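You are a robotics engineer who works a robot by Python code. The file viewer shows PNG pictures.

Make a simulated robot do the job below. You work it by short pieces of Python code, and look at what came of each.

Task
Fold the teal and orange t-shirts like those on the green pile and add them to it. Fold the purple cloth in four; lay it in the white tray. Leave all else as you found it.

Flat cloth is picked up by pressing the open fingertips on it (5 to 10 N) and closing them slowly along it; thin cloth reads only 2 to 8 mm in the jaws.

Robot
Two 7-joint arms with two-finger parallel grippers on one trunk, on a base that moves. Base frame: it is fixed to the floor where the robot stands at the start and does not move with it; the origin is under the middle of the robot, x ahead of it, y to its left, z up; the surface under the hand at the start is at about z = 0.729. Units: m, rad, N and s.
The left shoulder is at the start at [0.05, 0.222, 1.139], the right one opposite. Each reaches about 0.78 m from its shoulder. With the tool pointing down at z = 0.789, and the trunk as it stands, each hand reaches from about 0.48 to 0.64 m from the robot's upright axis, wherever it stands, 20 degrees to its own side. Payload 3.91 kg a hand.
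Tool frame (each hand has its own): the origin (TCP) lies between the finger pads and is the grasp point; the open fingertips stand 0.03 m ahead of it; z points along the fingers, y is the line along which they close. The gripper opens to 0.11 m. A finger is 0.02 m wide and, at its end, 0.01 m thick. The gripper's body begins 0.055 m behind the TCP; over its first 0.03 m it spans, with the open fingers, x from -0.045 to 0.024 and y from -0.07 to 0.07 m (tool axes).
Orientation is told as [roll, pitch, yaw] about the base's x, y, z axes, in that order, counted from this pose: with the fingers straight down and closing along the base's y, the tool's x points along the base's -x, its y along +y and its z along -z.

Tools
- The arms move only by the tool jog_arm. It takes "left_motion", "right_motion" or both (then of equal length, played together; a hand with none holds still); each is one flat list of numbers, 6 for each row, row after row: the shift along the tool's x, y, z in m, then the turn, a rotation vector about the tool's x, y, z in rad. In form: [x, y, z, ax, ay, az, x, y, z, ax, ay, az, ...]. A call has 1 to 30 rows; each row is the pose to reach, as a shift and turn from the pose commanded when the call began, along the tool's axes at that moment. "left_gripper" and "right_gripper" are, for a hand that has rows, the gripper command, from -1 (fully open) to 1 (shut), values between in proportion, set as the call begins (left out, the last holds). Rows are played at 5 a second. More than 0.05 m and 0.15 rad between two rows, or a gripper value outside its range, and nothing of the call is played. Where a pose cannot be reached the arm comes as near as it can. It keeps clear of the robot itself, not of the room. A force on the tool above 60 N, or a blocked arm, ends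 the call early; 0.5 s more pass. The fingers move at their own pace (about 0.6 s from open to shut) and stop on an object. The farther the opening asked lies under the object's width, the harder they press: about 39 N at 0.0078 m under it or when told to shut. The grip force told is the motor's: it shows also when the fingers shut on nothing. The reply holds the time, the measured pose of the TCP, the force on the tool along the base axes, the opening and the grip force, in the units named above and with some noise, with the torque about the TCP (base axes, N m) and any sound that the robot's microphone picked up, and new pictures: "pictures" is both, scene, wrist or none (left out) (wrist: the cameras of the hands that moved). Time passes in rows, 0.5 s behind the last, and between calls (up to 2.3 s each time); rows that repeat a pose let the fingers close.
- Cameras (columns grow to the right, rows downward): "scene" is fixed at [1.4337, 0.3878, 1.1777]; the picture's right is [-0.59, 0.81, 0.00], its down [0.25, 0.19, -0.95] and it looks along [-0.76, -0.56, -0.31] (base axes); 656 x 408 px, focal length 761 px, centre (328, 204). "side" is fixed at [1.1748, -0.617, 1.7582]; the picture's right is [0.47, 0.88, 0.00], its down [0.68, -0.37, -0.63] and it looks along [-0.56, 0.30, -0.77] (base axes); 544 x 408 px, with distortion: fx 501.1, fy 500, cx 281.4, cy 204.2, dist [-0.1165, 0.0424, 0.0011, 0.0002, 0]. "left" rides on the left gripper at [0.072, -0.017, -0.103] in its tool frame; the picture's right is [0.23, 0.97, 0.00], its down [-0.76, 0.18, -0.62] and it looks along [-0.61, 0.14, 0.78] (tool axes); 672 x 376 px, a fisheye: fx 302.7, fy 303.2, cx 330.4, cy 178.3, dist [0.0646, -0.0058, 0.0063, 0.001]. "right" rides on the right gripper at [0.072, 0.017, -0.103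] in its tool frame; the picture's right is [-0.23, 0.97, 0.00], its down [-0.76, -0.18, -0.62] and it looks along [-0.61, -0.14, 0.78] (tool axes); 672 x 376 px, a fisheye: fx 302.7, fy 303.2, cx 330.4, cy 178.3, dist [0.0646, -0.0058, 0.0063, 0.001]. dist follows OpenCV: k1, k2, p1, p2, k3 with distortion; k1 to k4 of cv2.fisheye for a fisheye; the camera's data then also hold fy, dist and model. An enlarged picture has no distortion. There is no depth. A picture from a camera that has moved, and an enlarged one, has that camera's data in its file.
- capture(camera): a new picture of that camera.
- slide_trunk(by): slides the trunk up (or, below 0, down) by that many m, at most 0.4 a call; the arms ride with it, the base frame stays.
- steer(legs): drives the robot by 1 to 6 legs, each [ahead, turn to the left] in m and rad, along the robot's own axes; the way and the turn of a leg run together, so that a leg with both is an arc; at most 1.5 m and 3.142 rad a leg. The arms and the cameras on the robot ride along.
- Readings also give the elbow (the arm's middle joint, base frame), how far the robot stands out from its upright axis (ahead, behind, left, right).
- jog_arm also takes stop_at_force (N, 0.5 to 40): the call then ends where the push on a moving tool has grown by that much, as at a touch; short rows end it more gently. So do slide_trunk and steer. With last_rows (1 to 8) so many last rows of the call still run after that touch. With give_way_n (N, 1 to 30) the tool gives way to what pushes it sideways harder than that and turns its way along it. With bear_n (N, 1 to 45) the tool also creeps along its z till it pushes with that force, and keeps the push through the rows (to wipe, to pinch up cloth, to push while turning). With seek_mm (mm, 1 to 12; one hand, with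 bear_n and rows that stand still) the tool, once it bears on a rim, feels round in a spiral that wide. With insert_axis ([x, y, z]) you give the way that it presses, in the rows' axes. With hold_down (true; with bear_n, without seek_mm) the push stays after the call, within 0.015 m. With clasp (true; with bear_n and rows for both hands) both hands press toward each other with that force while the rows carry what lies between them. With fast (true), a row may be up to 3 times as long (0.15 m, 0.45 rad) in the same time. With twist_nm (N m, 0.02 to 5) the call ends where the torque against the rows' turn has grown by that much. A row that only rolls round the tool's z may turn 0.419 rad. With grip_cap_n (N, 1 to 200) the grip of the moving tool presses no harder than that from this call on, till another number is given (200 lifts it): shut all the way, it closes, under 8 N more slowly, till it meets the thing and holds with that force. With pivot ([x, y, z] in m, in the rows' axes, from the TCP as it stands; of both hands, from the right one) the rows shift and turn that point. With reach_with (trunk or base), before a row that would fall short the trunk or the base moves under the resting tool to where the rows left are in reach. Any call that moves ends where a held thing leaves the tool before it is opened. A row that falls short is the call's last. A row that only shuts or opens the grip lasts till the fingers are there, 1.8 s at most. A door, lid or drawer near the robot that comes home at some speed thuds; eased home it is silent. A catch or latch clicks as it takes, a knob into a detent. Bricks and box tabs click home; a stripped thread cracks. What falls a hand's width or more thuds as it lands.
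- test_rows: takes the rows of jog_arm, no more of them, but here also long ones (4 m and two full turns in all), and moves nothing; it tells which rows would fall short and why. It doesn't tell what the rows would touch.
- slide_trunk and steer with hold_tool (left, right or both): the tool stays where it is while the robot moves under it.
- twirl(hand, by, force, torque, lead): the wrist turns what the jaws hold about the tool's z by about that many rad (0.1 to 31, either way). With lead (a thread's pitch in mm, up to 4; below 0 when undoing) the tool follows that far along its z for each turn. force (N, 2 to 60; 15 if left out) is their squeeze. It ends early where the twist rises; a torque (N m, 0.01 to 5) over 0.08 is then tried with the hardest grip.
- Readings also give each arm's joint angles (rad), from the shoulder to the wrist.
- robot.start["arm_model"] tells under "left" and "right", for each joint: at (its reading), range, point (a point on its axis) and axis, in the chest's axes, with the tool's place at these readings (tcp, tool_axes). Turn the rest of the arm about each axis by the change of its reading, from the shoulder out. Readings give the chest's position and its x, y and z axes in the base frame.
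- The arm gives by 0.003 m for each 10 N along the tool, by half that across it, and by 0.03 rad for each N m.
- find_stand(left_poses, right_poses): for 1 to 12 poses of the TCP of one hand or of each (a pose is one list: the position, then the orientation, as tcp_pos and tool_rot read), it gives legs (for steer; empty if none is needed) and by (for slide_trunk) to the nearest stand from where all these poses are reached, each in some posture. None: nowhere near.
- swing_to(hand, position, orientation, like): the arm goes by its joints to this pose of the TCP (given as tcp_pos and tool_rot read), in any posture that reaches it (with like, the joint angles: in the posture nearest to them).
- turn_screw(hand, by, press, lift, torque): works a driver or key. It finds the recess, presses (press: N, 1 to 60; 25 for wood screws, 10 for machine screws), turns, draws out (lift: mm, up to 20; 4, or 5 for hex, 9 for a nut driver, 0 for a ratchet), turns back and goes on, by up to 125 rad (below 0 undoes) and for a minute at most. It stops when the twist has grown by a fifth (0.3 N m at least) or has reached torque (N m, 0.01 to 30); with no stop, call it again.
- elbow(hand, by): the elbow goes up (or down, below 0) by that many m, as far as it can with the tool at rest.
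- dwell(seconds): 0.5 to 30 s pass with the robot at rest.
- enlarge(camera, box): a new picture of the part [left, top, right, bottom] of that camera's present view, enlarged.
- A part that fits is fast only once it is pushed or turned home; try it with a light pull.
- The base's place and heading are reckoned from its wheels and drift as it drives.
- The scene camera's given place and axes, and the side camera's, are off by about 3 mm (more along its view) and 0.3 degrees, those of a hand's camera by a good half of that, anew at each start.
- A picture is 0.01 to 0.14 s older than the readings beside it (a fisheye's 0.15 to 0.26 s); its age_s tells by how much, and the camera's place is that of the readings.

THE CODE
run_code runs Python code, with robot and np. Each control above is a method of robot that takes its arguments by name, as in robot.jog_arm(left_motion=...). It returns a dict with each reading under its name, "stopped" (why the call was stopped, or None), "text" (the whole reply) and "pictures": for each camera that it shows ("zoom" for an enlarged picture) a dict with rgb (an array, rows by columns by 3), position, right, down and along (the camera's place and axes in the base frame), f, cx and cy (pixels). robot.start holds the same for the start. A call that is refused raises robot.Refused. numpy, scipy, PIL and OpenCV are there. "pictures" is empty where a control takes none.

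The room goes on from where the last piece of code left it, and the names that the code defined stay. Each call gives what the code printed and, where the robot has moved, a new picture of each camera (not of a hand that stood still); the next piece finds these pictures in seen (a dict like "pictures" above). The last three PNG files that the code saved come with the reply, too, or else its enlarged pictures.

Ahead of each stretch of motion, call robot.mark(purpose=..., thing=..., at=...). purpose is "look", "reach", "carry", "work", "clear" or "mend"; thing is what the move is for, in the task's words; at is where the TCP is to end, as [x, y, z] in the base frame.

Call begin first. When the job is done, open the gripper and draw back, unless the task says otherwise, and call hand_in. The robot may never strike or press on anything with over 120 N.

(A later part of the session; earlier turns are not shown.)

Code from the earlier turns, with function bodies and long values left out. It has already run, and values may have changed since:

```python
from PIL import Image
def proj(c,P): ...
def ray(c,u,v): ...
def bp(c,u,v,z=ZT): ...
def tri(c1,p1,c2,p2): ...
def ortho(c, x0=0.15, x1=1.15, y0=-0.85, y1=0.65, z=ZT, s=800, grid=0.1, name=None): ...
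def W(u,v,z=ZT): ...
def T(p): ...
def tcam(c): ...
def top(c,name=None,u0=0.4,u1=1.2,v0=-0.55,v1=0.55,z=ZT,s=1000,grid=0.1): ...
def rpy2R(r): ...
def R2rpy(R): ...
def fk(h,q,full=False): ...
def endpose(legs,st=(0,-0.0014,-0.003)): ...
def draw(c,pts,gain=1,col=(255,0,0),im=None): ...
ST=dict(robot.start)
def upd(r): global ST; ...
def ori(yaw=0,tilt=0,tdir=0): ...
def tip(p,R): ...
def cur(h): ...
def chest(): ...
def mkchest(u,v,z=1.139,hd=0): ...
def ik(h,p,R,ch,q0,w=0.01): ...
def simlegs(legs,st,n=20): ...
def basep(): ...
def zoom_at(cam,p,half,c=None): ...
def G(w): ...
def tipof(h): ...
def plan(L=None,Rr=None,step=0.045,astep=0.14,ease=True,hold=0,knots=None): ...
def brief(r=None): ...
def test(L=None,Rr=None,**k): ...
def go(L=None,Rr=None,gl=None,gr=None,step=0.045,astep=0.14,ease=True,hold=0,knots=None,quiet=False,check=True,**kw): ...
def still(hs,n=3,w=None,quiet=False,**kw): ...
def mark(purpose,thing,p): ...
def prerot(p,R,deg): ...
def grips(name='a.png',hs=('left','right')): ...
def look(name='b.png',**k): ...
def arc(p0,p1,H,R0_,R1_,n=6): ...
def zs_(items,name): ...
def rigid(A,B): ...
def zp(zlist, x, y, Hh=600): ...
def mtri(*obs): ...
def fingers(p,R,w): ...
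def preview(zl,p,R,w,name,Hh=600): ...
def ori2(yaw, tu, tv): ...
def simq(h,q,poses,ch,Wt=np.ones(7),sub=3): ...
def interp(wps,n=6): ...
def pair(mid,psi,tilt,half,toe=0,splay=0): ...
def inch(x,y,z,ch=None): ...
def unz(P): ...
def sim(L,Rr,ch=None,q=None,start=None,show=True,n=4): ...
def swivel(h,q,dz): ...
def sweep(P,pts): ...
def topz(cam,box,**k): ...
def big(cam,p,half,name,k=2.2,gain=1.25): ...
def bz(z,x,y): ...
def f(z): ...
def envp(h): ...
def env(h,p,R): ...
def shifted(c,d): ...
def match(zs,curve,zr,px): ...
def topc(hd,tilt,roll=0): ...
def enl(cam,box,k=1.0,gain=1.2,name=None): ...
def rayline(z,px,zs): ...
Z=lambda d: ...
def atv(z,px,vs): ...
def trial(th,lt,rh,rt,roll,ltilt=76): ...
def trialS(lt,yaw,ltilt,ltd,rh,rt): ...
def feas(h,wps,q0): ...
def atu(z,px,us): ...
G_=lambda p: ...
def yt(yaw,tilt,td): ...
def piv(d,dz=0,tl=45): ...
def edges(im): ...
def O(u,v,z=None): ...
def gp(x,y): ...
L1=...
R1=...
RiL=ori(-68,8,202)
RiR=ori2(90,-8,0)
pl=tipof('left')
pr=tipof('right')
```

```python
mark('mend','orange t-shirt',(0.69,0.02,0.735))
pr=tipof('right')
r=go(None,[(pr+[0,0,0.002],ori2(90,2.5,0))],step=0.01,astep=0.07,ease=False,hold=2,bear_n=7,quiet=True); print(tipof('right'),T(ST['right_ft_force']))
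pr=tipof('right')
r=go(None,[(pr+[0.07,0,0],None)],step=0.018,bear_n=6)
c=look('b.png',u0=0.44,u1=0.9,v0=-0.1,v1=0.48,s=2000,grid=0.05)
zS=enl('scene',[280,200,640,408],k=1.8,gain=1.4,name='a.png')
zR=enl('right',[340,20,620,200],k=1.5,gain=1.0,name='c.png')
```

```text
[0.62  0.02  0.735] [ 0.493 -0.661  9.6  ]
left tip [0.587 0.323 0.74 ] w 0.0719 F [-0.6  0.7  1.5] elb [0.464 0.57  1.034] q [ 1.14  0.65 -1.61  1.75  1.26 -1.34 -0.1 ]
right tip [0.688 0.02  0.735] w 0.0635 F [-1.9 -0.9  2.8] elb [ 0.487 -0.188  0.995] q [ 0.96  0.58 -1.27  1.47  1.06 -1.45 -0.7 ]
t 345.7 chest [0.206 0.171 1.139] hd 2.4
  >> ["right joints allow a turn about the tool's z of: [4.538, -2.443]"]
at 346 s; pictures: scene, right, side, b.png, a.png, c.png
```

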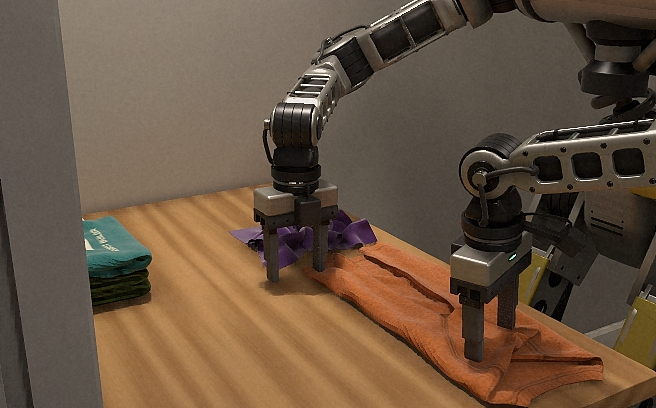

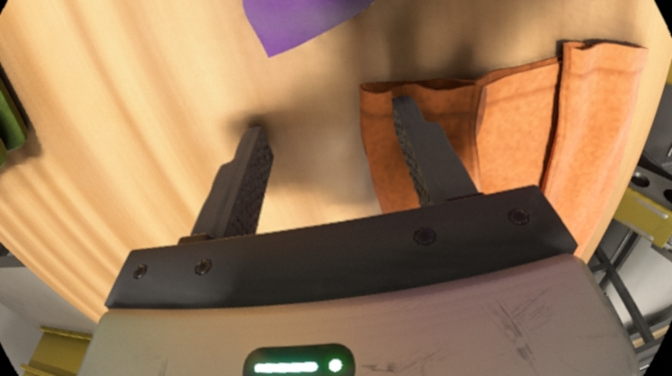

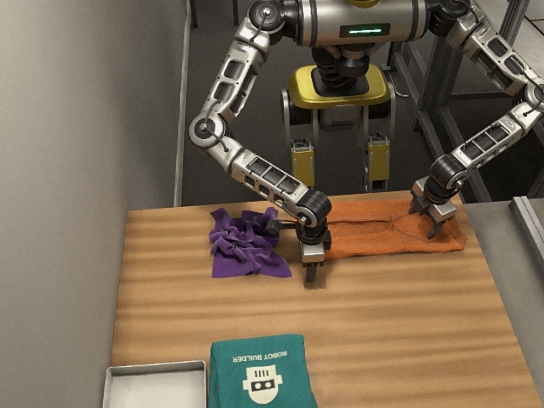

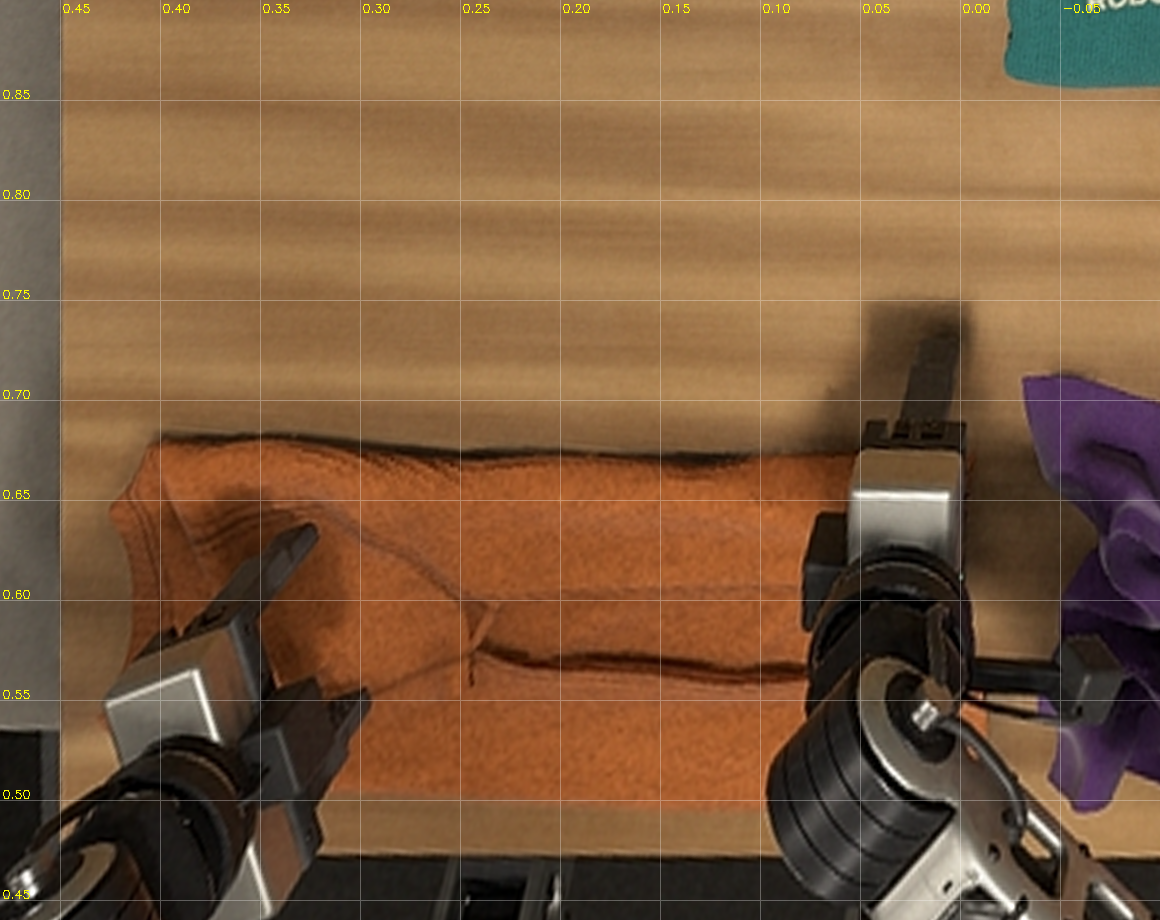

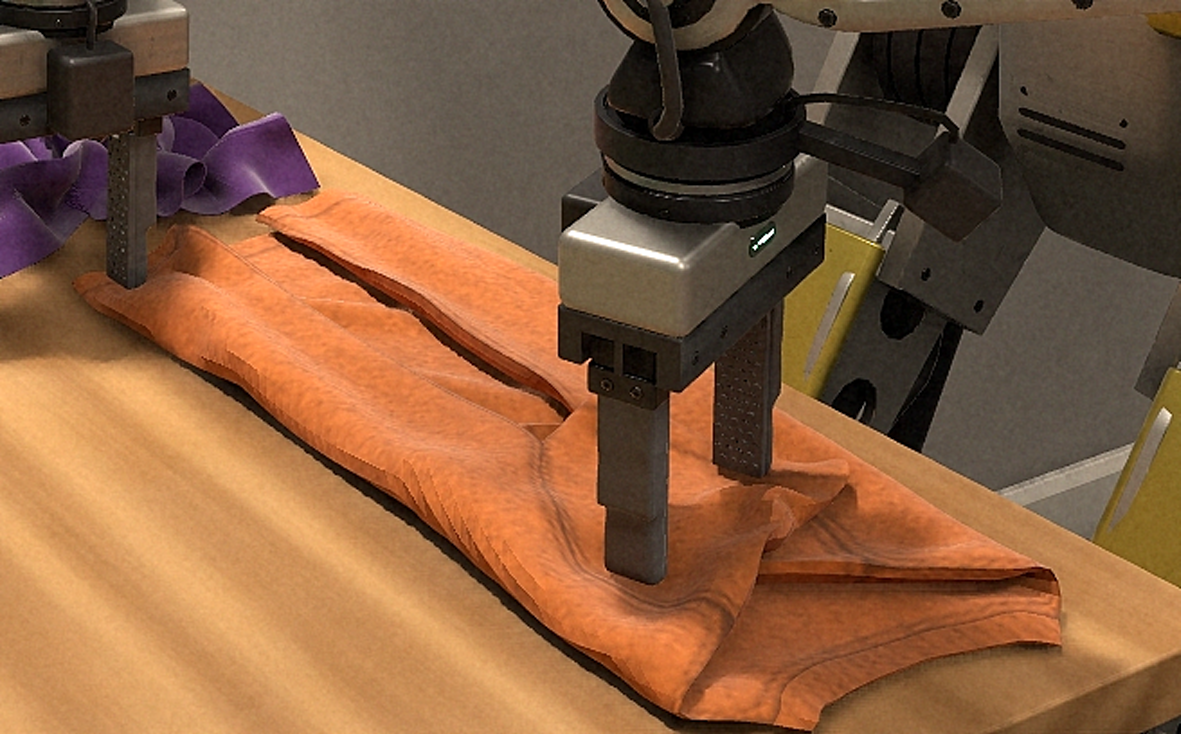

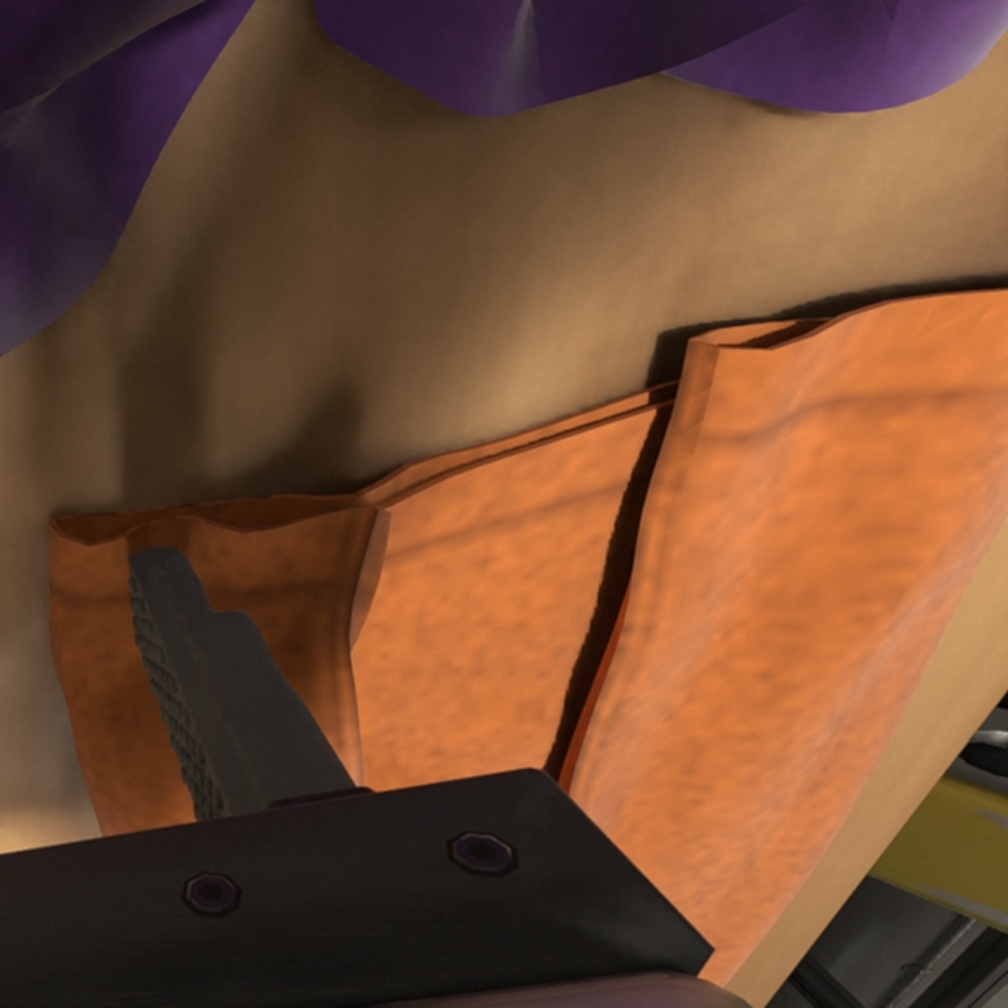

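```python
cp=chest()[0]
RN=ori2(0,14,0); RF=ori2(-180,0,0)
pN=(0.525,0.024,0.733); pF=(0.655,0.028,0.733)
for hd in (-8,-14,-20):
    ch2=mkchest(cp[0],cp[1],1.139,hd); print('hd',hd)
    a=prerot((0.62,0.26,0.82),ori(-110,0,0),0); 
    q=sim([((0.66,0.15,0.81),ori(-140,0,0)),((0.655,0.03,0.78),RF),(pF,RF)],[((0.58,0.0,0.80),ori2(45,8,0)),((0.525,0.024,0.78),RN),(pN,RN)],ch=ch2,n=6)
    # top of the arc
    q=sim([((0.66,0.10,0.87),RF),((0.66,0.21,0.925),RF)],[((0.525,0.10,0.87),RN),((0.525,0.21,0.925),RN)],ch=ch2,q=q,n=6)
```

```text
hd -8
left elbow v 0.282..0.501 zmin 1.037 err 0.0000 0.000 end q [ 1.22 -0.15 -1.71  0.89  1.35 -1.29 -1.9 ] elb [0.547 0.282 1.037]
right elbow v -0.245..-0.230 zmin 0.924 err 0.0000 0.000 end q [ 0.53  0.62 -1.18  2.11  0.5  -1.59  1.11] elb [ 0.336 -0.23   0.924]
left elbow v 0.302..0.483 zmin 1.048 err 0.0000 0.000 end q [ 1.55  0.54 -1.53  1.72  1.56 -1.61 -1.83] elb [0.568 0.483 1.135]
right elbow v -0.220..-0.056 zmin 0.923 err 0.0000 0.000 end q [ 1.18 -0.06 -1.3   1.95  1.03 -2.    1.65] elb [ 0.503 -0.056  1.031]
hd -14
left elbow v 0.293..0.471 zmin 1.037 err 0.0000 0.000 end q [ 1.23  0.02 -1.71  1.07  1.33 -1.29 -1.79] elb [0.576 0.293 1.037]
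right elbow v -0.253..-0.217 zmin 0.916 err 0.0000 0.000 end q [ 0.57  0.51 -1.21  2.03  0.51 -1.6   1.02] elb [ 0.316 -0.217  0.916]
left elbow v 0.310..0.488 zmin 1.050 err 0.0000 0.000 end q [ 1.55  0.7  -1.53  1.83  1.57 -1.6  -1.77] elb [0.584 0.488 1.136]
right elbow v -0.208..-0.057 zmin 0.917 err 0.0000 0.000 end q [ 1.16 -0.16 -1.31  1.87  0.99 -1.99  1.56] elb [ 0.478 -0.057  1.028]
hd -20
left elbow v 0.298..0.439 zmin 1.039 err 0.0000 0.000 end q [ 1.24  0.18 -1.7   1.22  1.32 -1.28 -1.69] elb [0.602 0.298 1.039]
right elbow v -0.264..-0.204 zmin 0.911 err 0.0000 0.000 end q [ 0.61  0.4  -1.24  1.95  0.51 -1.6   0.95] elb [ 0.299 -0.204  0.911]
left elbow v 0.315..0.492 zmin 1.051 err 0.0000 0.000 end q [ 1.56  0.86 -1.53  1.94  1.57 -1.6  -1.72] elb [0.598 0.492 1.137]
right elbow v -0.196..-0.052 zmin 0.913 err 0.0000 0.000 end q [ 1.12 -0.26 -1.3   1.8   0.92 -2.    1.44] elb [ 0.45  -0.052  1.02 ]
at 346 s; pictures: none, as the robot has not moved
```

```python
RN=ori2(0,12,0); RF=ori2(-180,0,0)
tl=prerot((0.655,0.03,0.78),RF,11.4); tr=prerot((0.525,0.026,0.78),RN,11.4)
pl=tipof('left'); pr=tipof('right')
L1=[(pl+[0,0,0.035],None),((0.65,0.26,0.80),ori(-115,0,0)),tl]
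R1=[(pr+[0,0,0.03],None),((0.59,0.045,0.79),ori2(50,8,0)),tr]
sim(L1,R1,n=4)
mark('reach','orange t-shirt',(0.655,0.03,0.733))
r=go(L1,R1,gl=0.04,gr=0.04,astep=0.146,quiet=True)
r=upd(robot.steer(legs=[[0,float(np.radians(-11.4))]])); brief(r)
cl=robot.capture(camera='left')['pictures']['left']; cr=robot.capture(camera='right')['pictures']['right']
kk=dict(u0=0.46,u1=0.72,v0=-0.06,v1=0.12,z=0.735,s=3000,grid=0.02)
zL=enl('left',[220,10,440,230],k=1); zR=enl('right',[220,10,440,230],k=1)
Image.fromarray(np.hstack([top(zL,None,**kk),top(zR,None,**kk)])).save('c.png')
```

```text
left elbow v 0.366..0.577 zmin 1.037 err 0.0000 0.000 end q [ 1.31 -0.07 -1.67  1.05  1.38 -1.37 -1.83] elb [0.533 0.366 1.06 ]
right elbow v -0.221..-0.189 zmin 0.934 err 0.0000 0.000 end q [ 0.62  0.58 -1.14  2.18  0.64 -1.74  1.12] elb [ 0.429 -0.189  0.934]
left tip [0.655 0.029 0.78 ] w 0.04 F [-1.6  1.2  0.1] elb [0.564 0.297 1.057] q [ 1.29 -0.07 -1.65  1.05  1.36 -1.39 -1.83]
right tip [0.526 0.025 0.777] w 0.0397 F [-1.4 -0.8 -2. ] elb [ 0.35  -0.226  0.931] q [ 0.61  0.58 -1.14  2.17  0.62 -1.74  1.12]
t 350.2 chest [0.206 0.171 1.139] hd -9.1
at 350 s; pictures: scene, right, left, side, c.png
```

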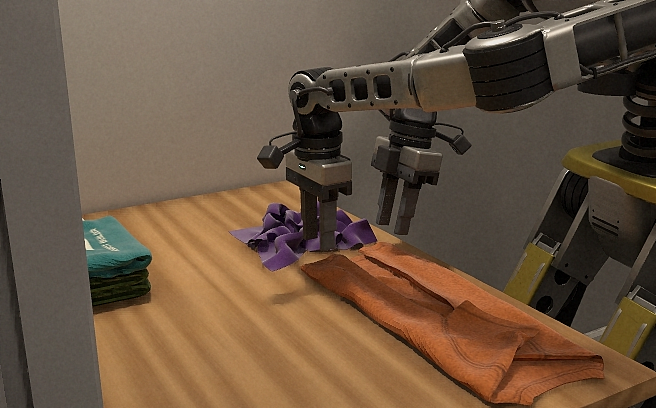

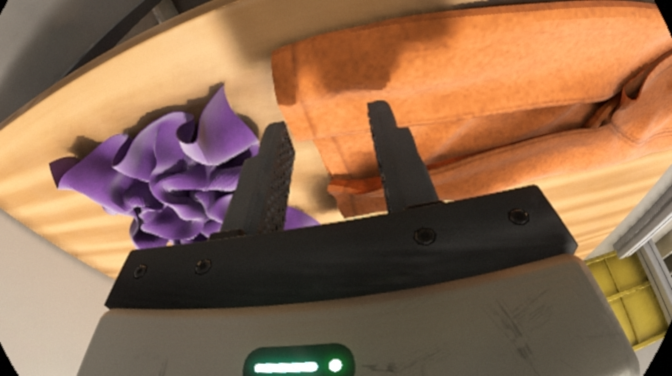

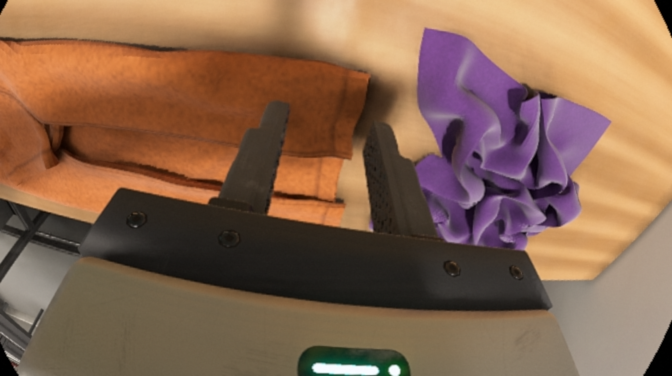

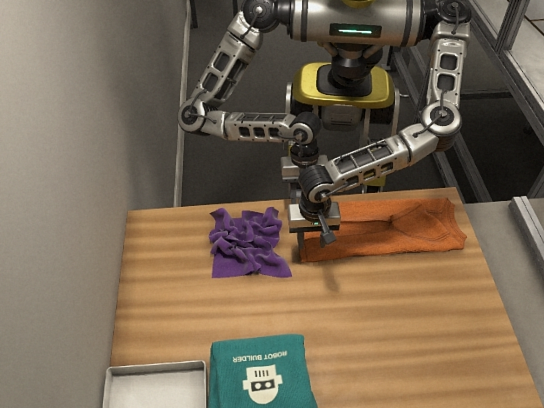

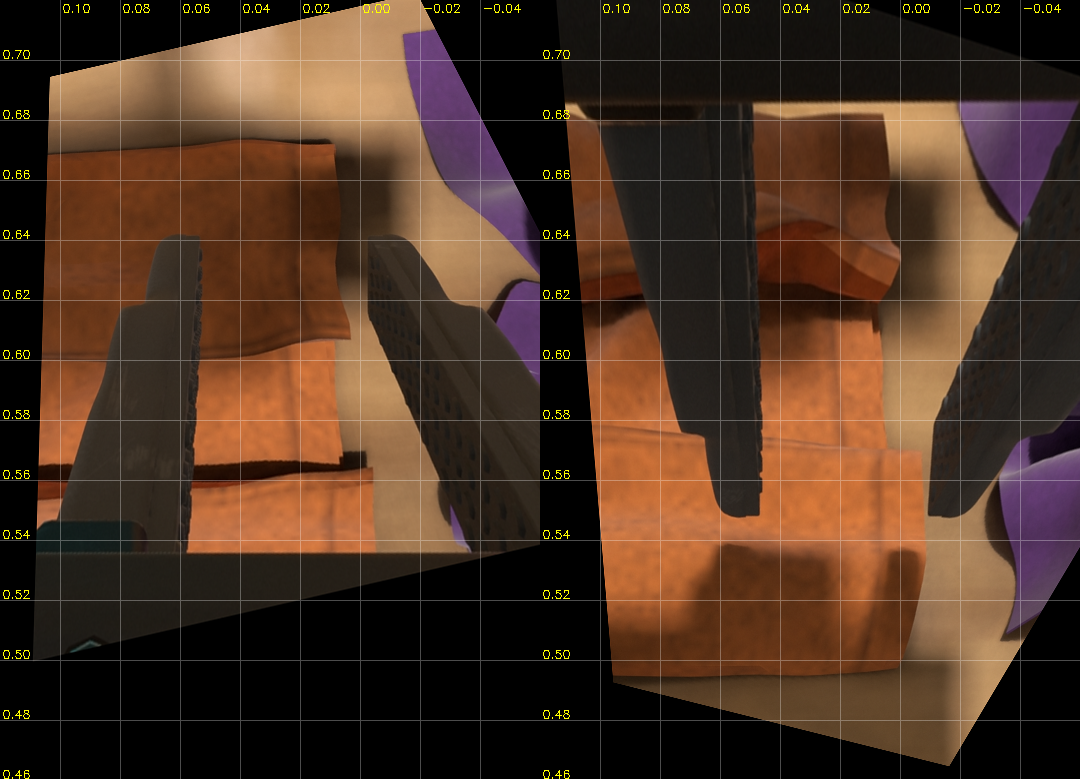

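```python
r=go([((0.648,0.031,0.738),RF)],[((0.523,0.025,0.739),RN)],step=0.022,quiet=True)
r=still(['left','right'],n=4,bear_n=8,quiet=True); print(tipof('left'),tipof('right'),T(ST['left_ft_force']),T(ST['right_ft_force']))
pl=tipof('left'); pr=tipof('right')
r=go([(pl+[0,0.016,0.0],None)],[(pr+[0,0.016,0.0],None)],gl=0,gr=0,step=0.0055,ease=False,hold=2,bear_n=8,grip_cap_n=35)
grips('c.png')
c=look('b.png',u0=0.44,u1=0.9,v0=-0.1,v1=0.48,s=2000,grid=0.05)
```

```text
[0.648 0.031 0.735] [0.523 0.025 0.735] [-0.034  2.154  6.2  ] [-2.375 -1.319  7.7  ]
left tip [0.648 0.045 0.735] w 0.0053 F [ 0.5 -2.4  7.8] elb [0.56  0.31  1.032] q [ 1.21 -0.03 -1.68  1.07  1.29 -1.31 -1.83]
right tip [0.525 0.04  0.736] w 0.0065 F [-0.8 -2.5  7.7] elb [ 0.343 -0.213  0.917] q [ 0.56  0.53 -1.19  2.07  0.52 -1.64  1.1 ]
t 354.2 chest [0.205 0.171 1.139] hd -9.1
  >> ["left joints allow a turn about the tool's z of: [1.047, -5.236]", "right joints allow a turn about the tool's z of: [2.618, -5.061]"]
at 354 s; pictures: scene, right, left, side, c.png, b.png
```

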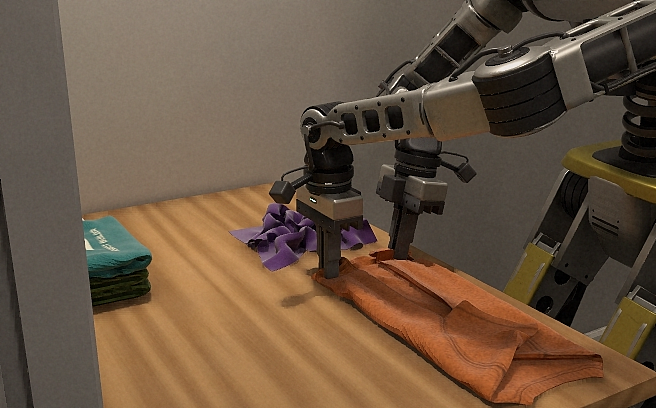

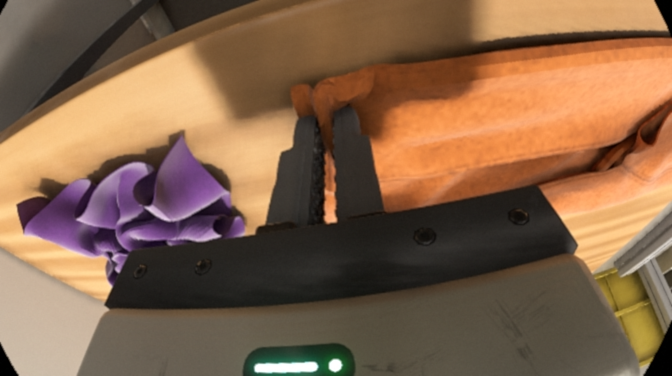

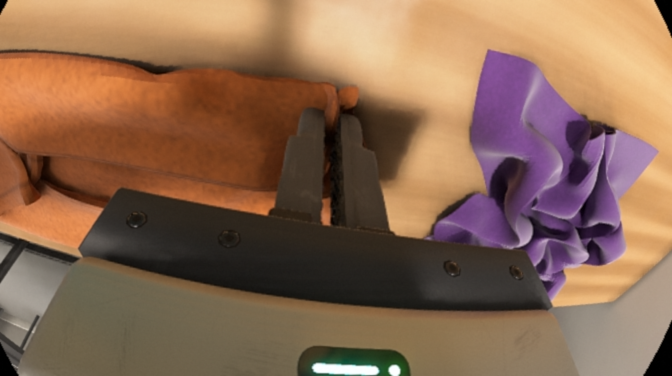

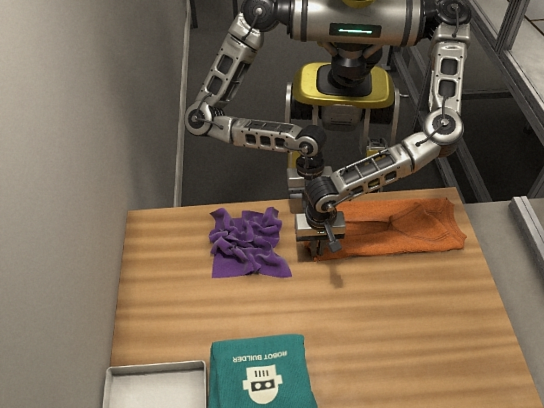

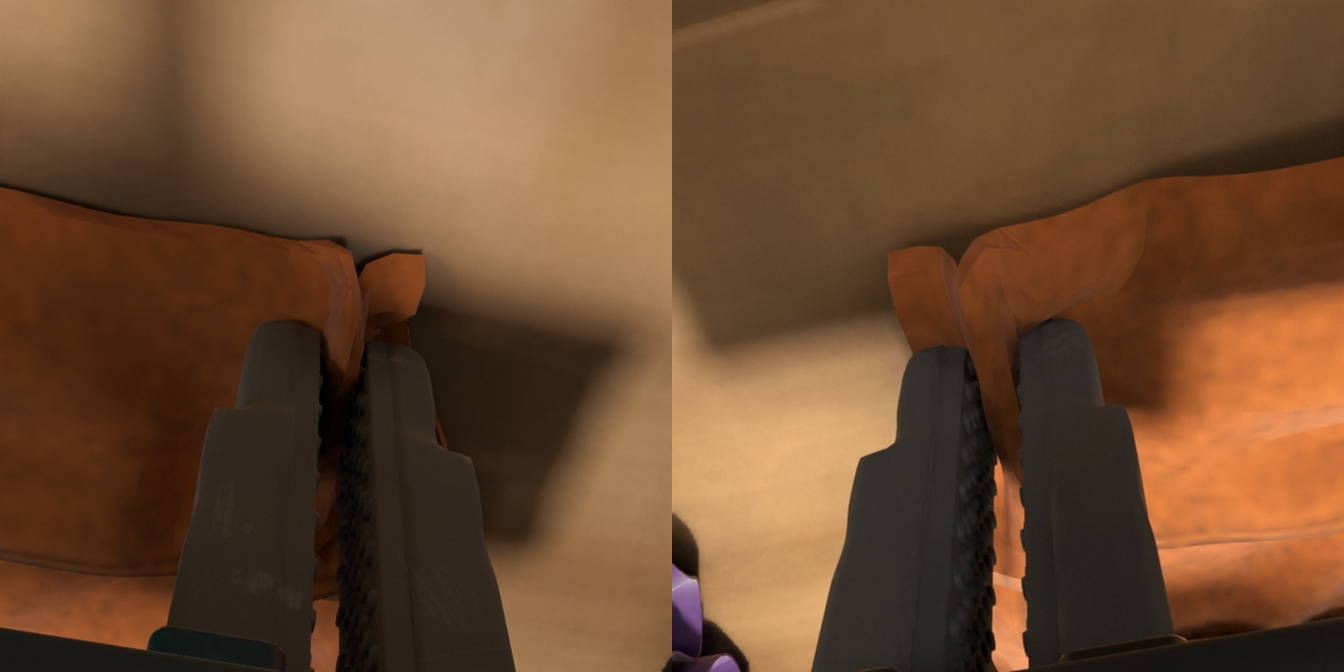

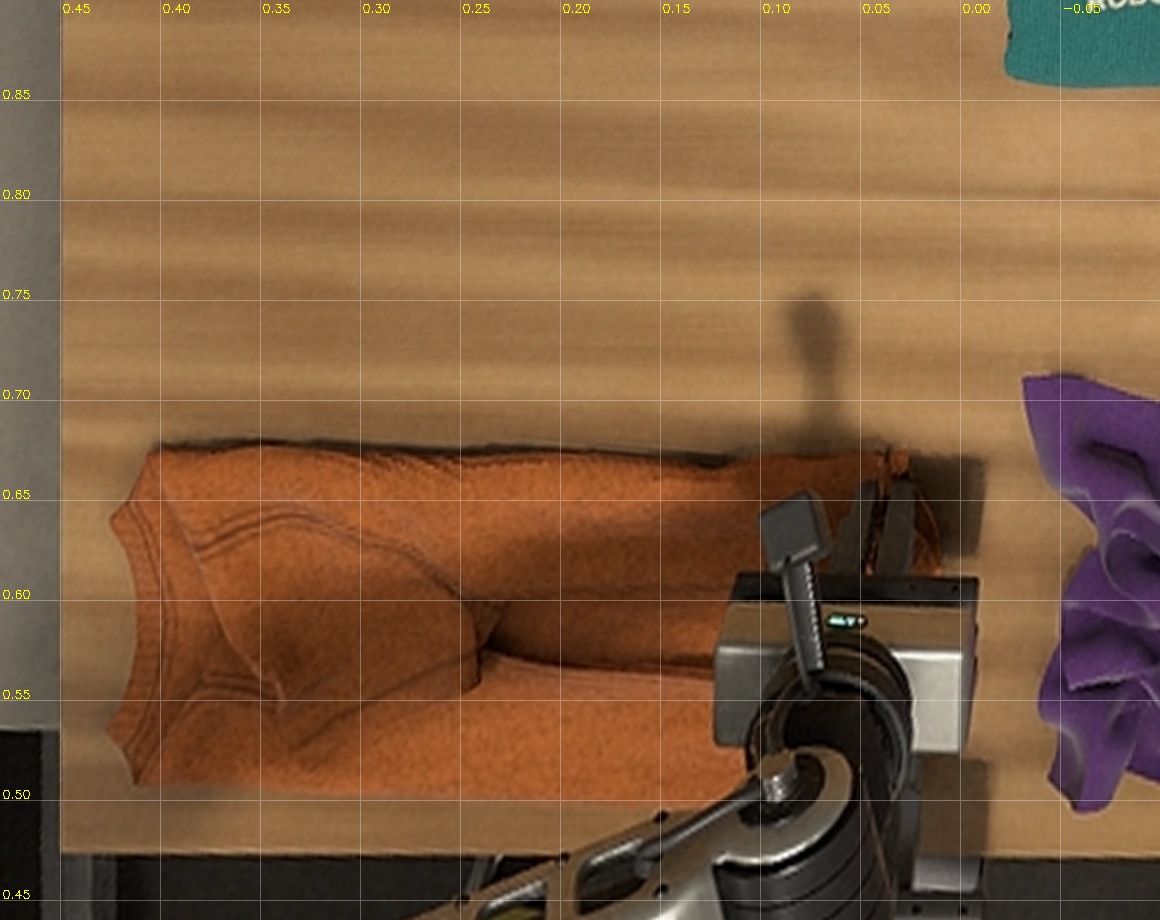

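```python
pl=tipof('left'); pr=tipof('right')
RN2=ori2(0,12,10); RF2=ori2(-180,0,8)
def hp(u,a,v0=0.043,v1=0.368,H=0.142): return np.array([u,v0+(v1-v0)*(1-np.cos(a))/2,0.737+H*np.sin(a)])
an=np.radians([22,45,68,88])
L1=[(hp(0.648,a)+[0,0.002,0],ori2(-180,0,8*(i+1)/4)) for i,a in enumerate(an)]
R1=[(hp(0.523,a)-[0,0.002,0],ori2(0,12,10*(i+1)/4)) for i,a in enumerate(an)]
q=sim(L1,R1,n=3)
mark('work','orange t-shirt',(0.645,0.368,0.75))
r=go(L1,R1,step=0.034,hold=1)
zS=enl('scene',[280,100,640,408],k=1.7,gain=1.4,name='a.png')
grips('c.png')
```

```text
left elbow v 0.315..0.451 zmin 1.042 err 0.0000 0.000 end q [ 1.47  0.46 -1.59  1.69  1.45 -1.66 -1.74] elb [0.579 0.451 1.112]
right elbow v -0.212..-0.076 zmin 0.919 err 0.0000 0.000 end q [ 0.77  0.01 -1.12  2.04  0.69 -1.99  1.37] elb [ 0.433 -0.076  0.932]
left tip [0.647 0.202 0.876] w 0.005 F [-0.2  1.7  0. ] elb [0.58  0.452 1.108] q [ 1.46  0.46 -1.58  1.7   1.44 -1.67 -1.74]
right tip [0.523 0.198 0.876] w 0.0065 F [-0.5 -2.  -1.7] elb [ 0.477 -0.115  1.   ] q [ 1.07  0.12 -1.36  2.04  0.95 -1.74  1.59]
t 356.4 chest [0.206 0.171 1.14 ] hd -9.1
  >> ["left joints allow a turn about the tool's z of: [1.222, -4.712]", "right joints allow a turn about the tool's z of: [1.571, -4.887]"]
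at 356 s; pictures: scene, right, left, side, a.png, c.png
```

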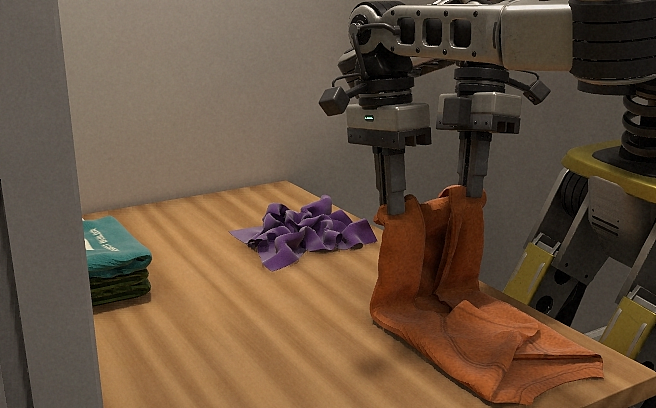

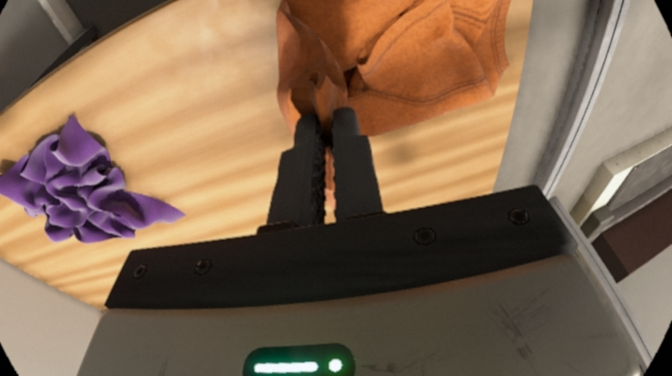

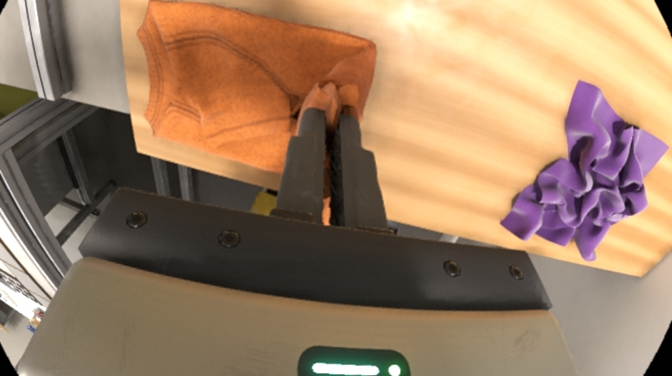

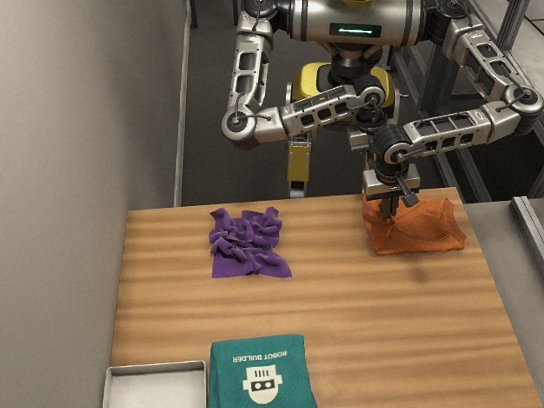

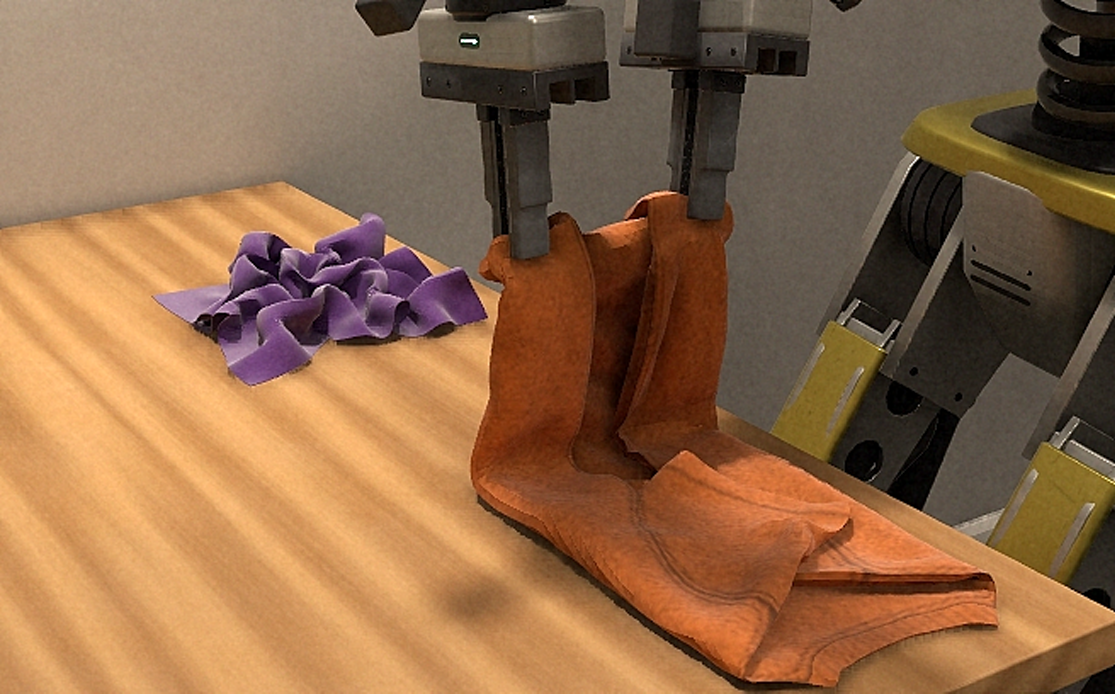

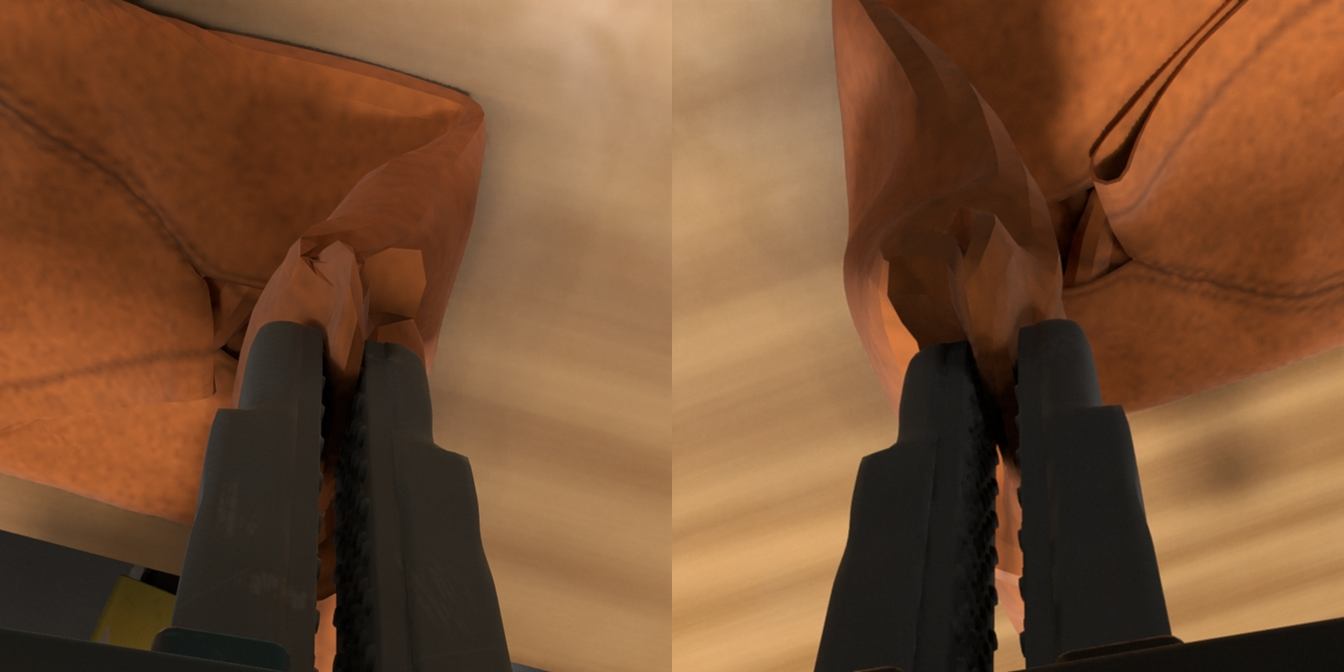

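```python
an=np.radians([112,135,158,176])
L1=[(hp(0.646,a)+[0,0.002,0.012*(i+1)/4],ori2(-180,0,8-16*(i+1)/4)) for i,a in enumerate(an)]
R1=[(hp(0.523,a)+[0,-0.002,0.012*(i+1)/4],ori2(0,12,10-14*(i+1)/4)) for i,a in enumerate(an)]
print(L1[-1][0],R1[-1][0])
r=upd(robot.steer(legs=[[0,float(np.radians(27.5))]],hold_tool='both')); brief(r)
q=sim(L1,R1,n=3); test(L1,R1)
```

```text
[0.646 0.37  0.759] [0.523 0.366 0.759]
left tip [0.647 0.201 0.876] w 0.005 F [ 0.5  3.  -0.8] elb [0.482 0.405 1.113] q [ 1.48 -0.22 -1.62  1.12  1.44 -1.63 -2.12]
right tip [0.523 0.197 0.875] w 0.0065 F [ 0.1 -1.5 -1.3] elb [ 0.574 -0.096  0.994] q [ 0.96  0.58 -1.22  2.41  0.94 -1.84  1.92]
t 361.4 chest [0.206 0.171 1.139] hd 18.0
left elbow v 0.432..0.561 zmin 1.045 err 0.0000 0.000 end q [ 1.24  0.35 -1.61  1.31  1.42 -1.26 -2.49] elb [0.416 0.561 1.045]
right elbow v -0.067..0.099 zmin 0.975 err 0.0000 0.000 end q [ 0.98 -0.1  -1.52  1.46  0.78 -1.73  1.82] elb [0.539 0.099 0.975]
{'left': 7, 'right': 7} every row is in reach
at 361 s; pictures: scene, side
```

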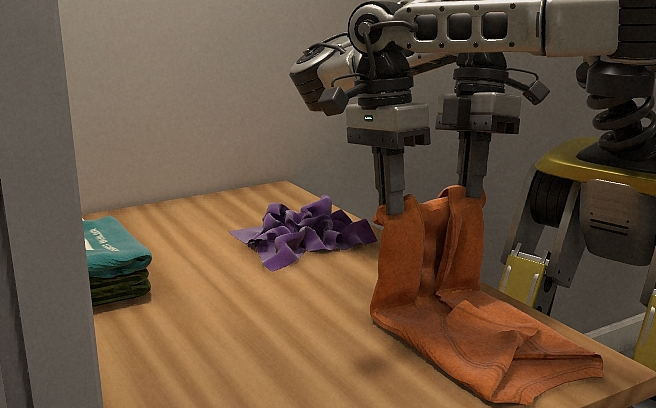

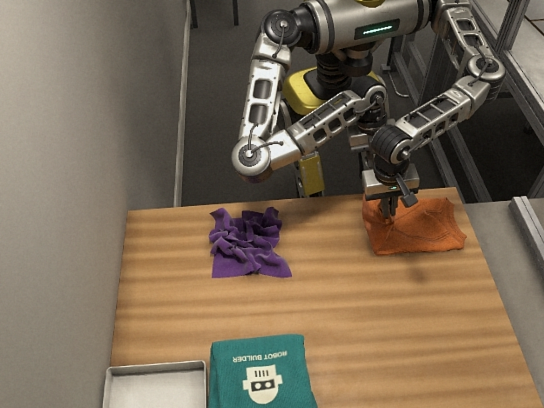

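```python
L1=[(hp(0.646,a)+[0,0.002,0.007*(i+1)/4],ori2(-180,0,8-26*(i+1)/4)) for i,a in enumerate(an)]
R1=[(hp(0.523,a)+[0,-0.002,0.007*(i+1)/4],ori2(0,12,10-26*(i+1)/4)) for i,a in enumerate(an)]
q=sim(L1,R1,n=3)
r=go(L1,R1,step=0.034,hold=1)
c=look('b.png',u0=0.44,u1=0.8,v0=0.1,v1=0.48,s=2500,grid=0.05)
zS=enl('scene',[340,200,656,408],k=1.7,gain=1.4,name='a.png')
grips('c.png')
```

```text
left elbow v 0.435..0.573 zmin 1.030 err 0.0000 0.000 end q [ 1.17  0.41 -1.52  1.27  1.53 -1.2  -2.65] elb [0.4   0.573 1.03 ]
right elbow v -0.063..0.141 zmin 0.988 err 0.0000 0.000 end q [ 1.01 -0.26 -1.56  1.19  0.86 -1.82  1.74] elb [0.52  0.141 0.988]
left tip [0.646 0.37  0.753] w 0.005 F [-1.   2.6 -0.1] elb [0.399 0.573 1.026] q [ 1.16  0.41 -1.5   1.27  1.51 -1.21 -2.65]
right tip [0.523 0.366 0.754] w 0.0062 F [-1.5 -1.4 -1.2] elb [0.537 0.149 1.023] q [ 1.16 -0.27 -1.74  1.2   1.09 -1.7   1.83]
t 363.9 chest [0.206 0.171 1.138] hd 18.0
  >> ["left joints allow a turn about the tool's z of: [0.349, -5.585]", "right joints allow a turn about the tool's z of: [1.222, -4.887]"]
at 364 s; pictures: scene, right, left, side, b.png, a.png, c.png
```

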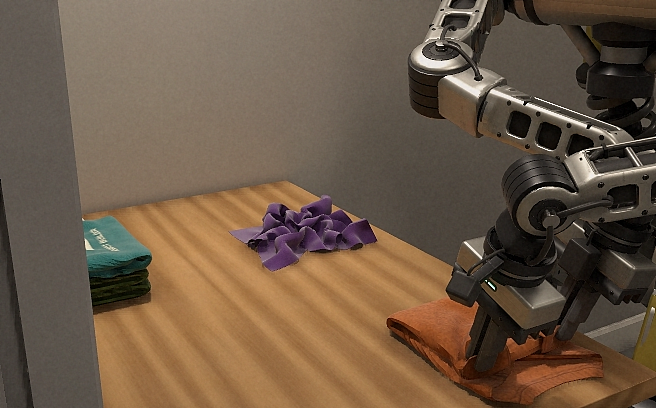

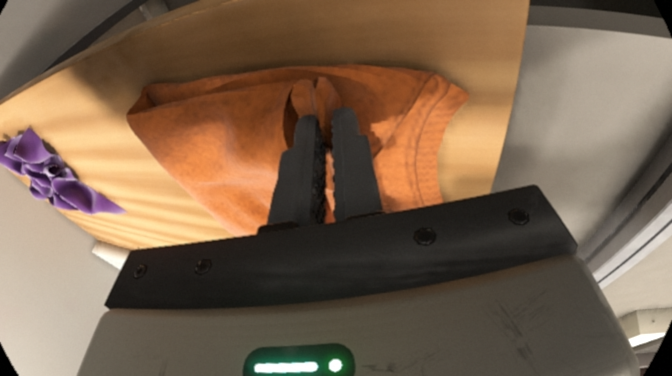

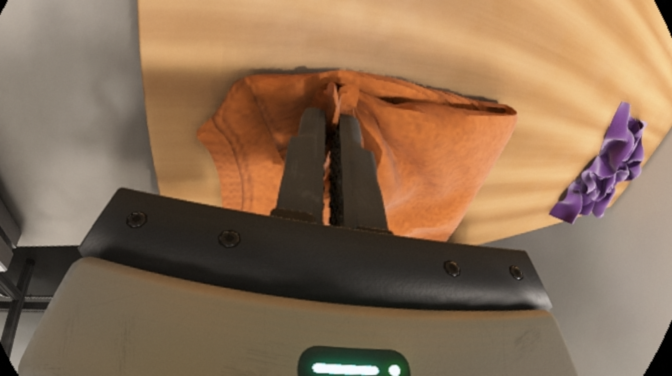

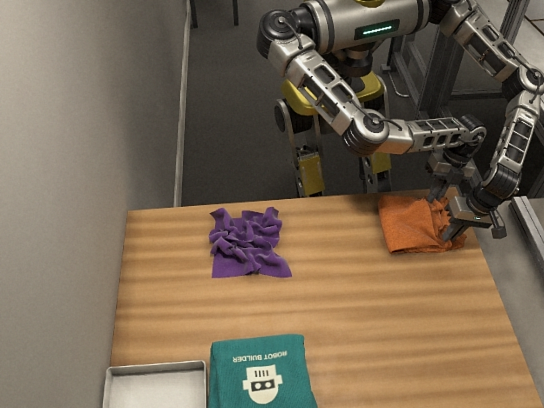

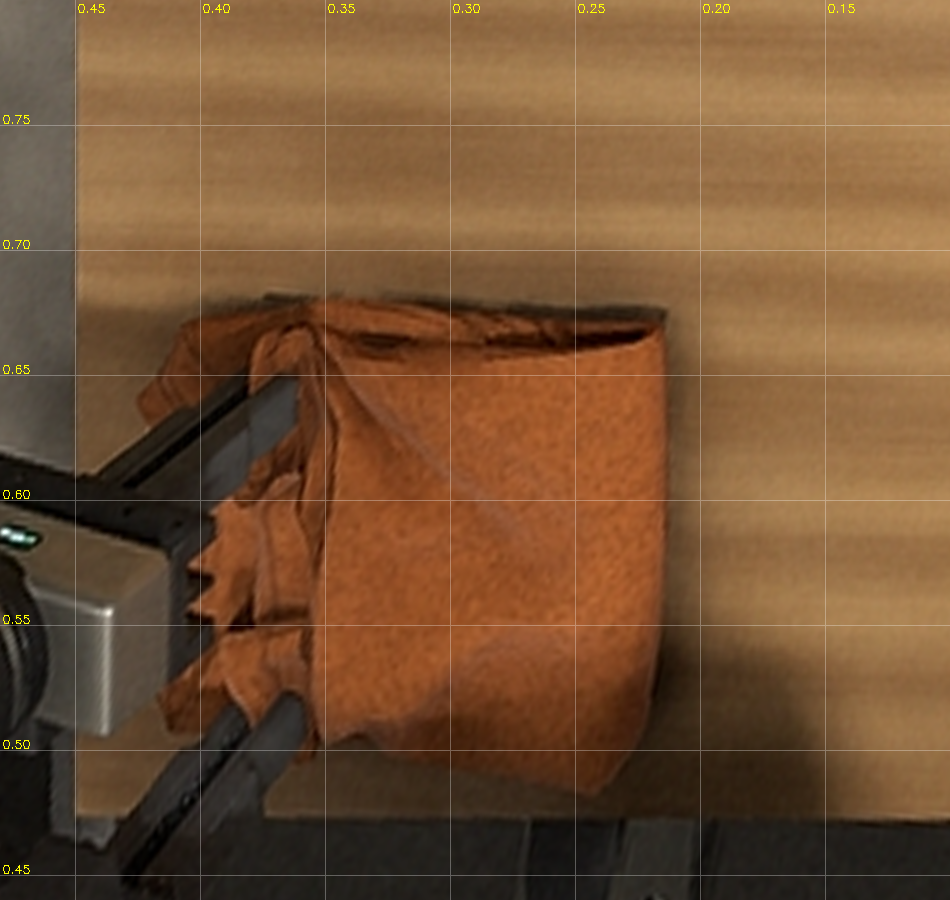

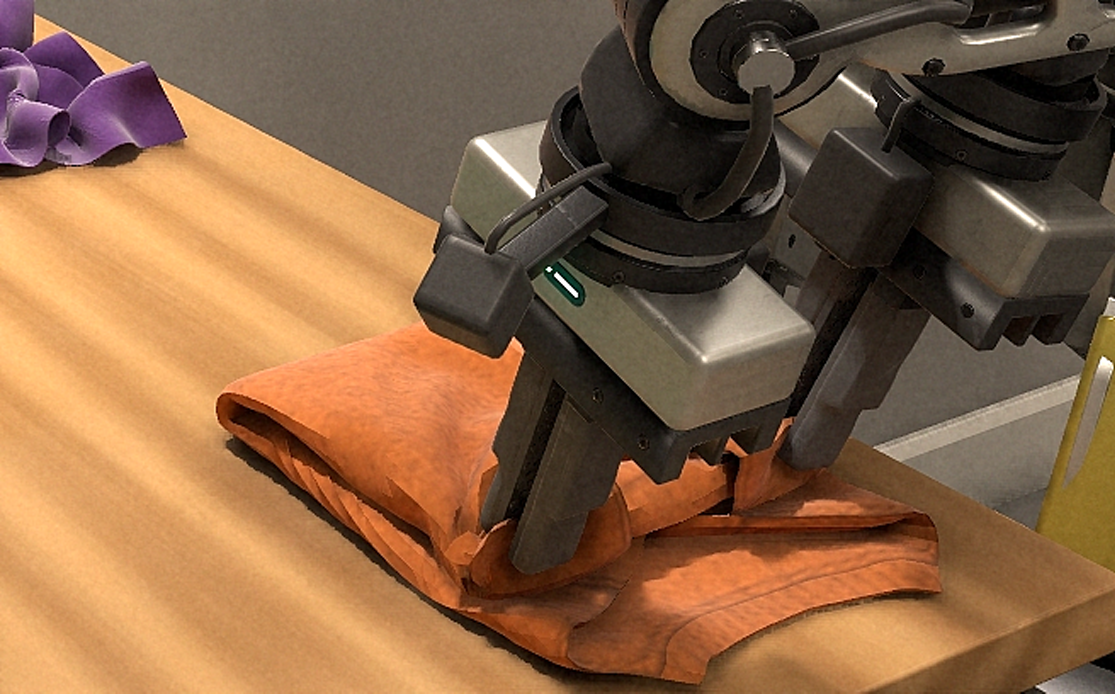

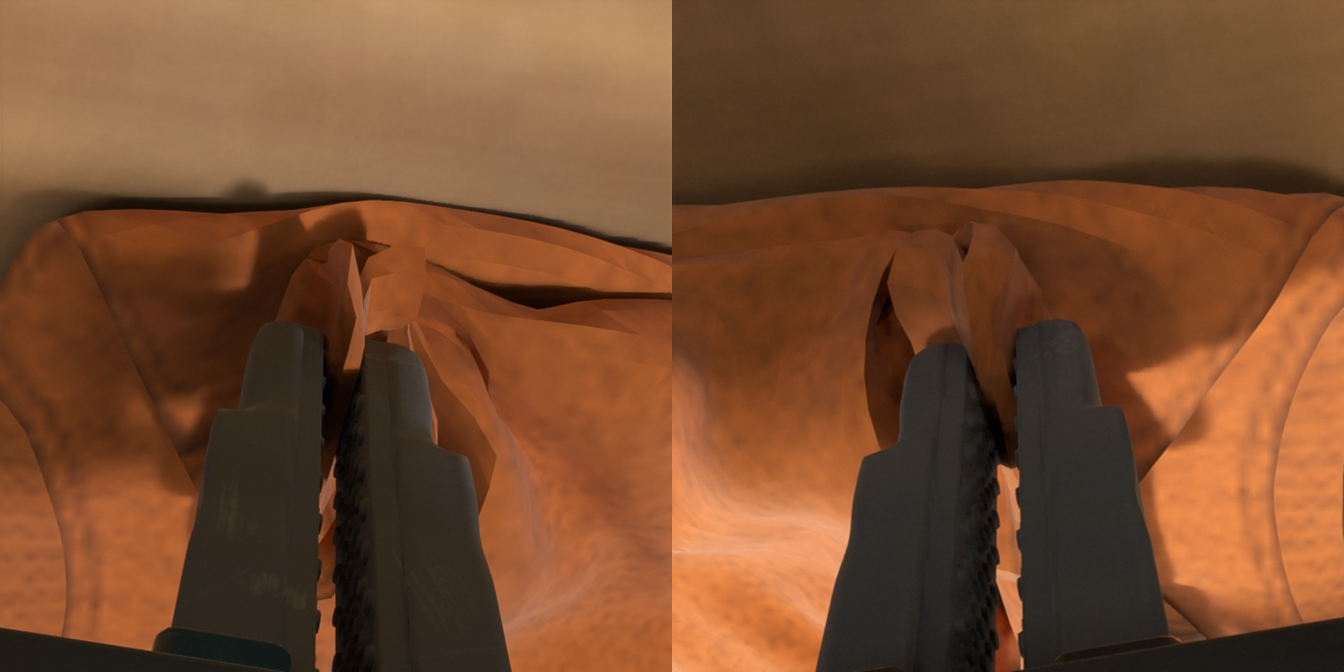

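```python
print(tipof('left'),tipof('right'))
```

```text
[0.646 0.37  0.753] [0.523 0.366 0.754]
at 364 s; pictures: none, as the robot has not moved
```

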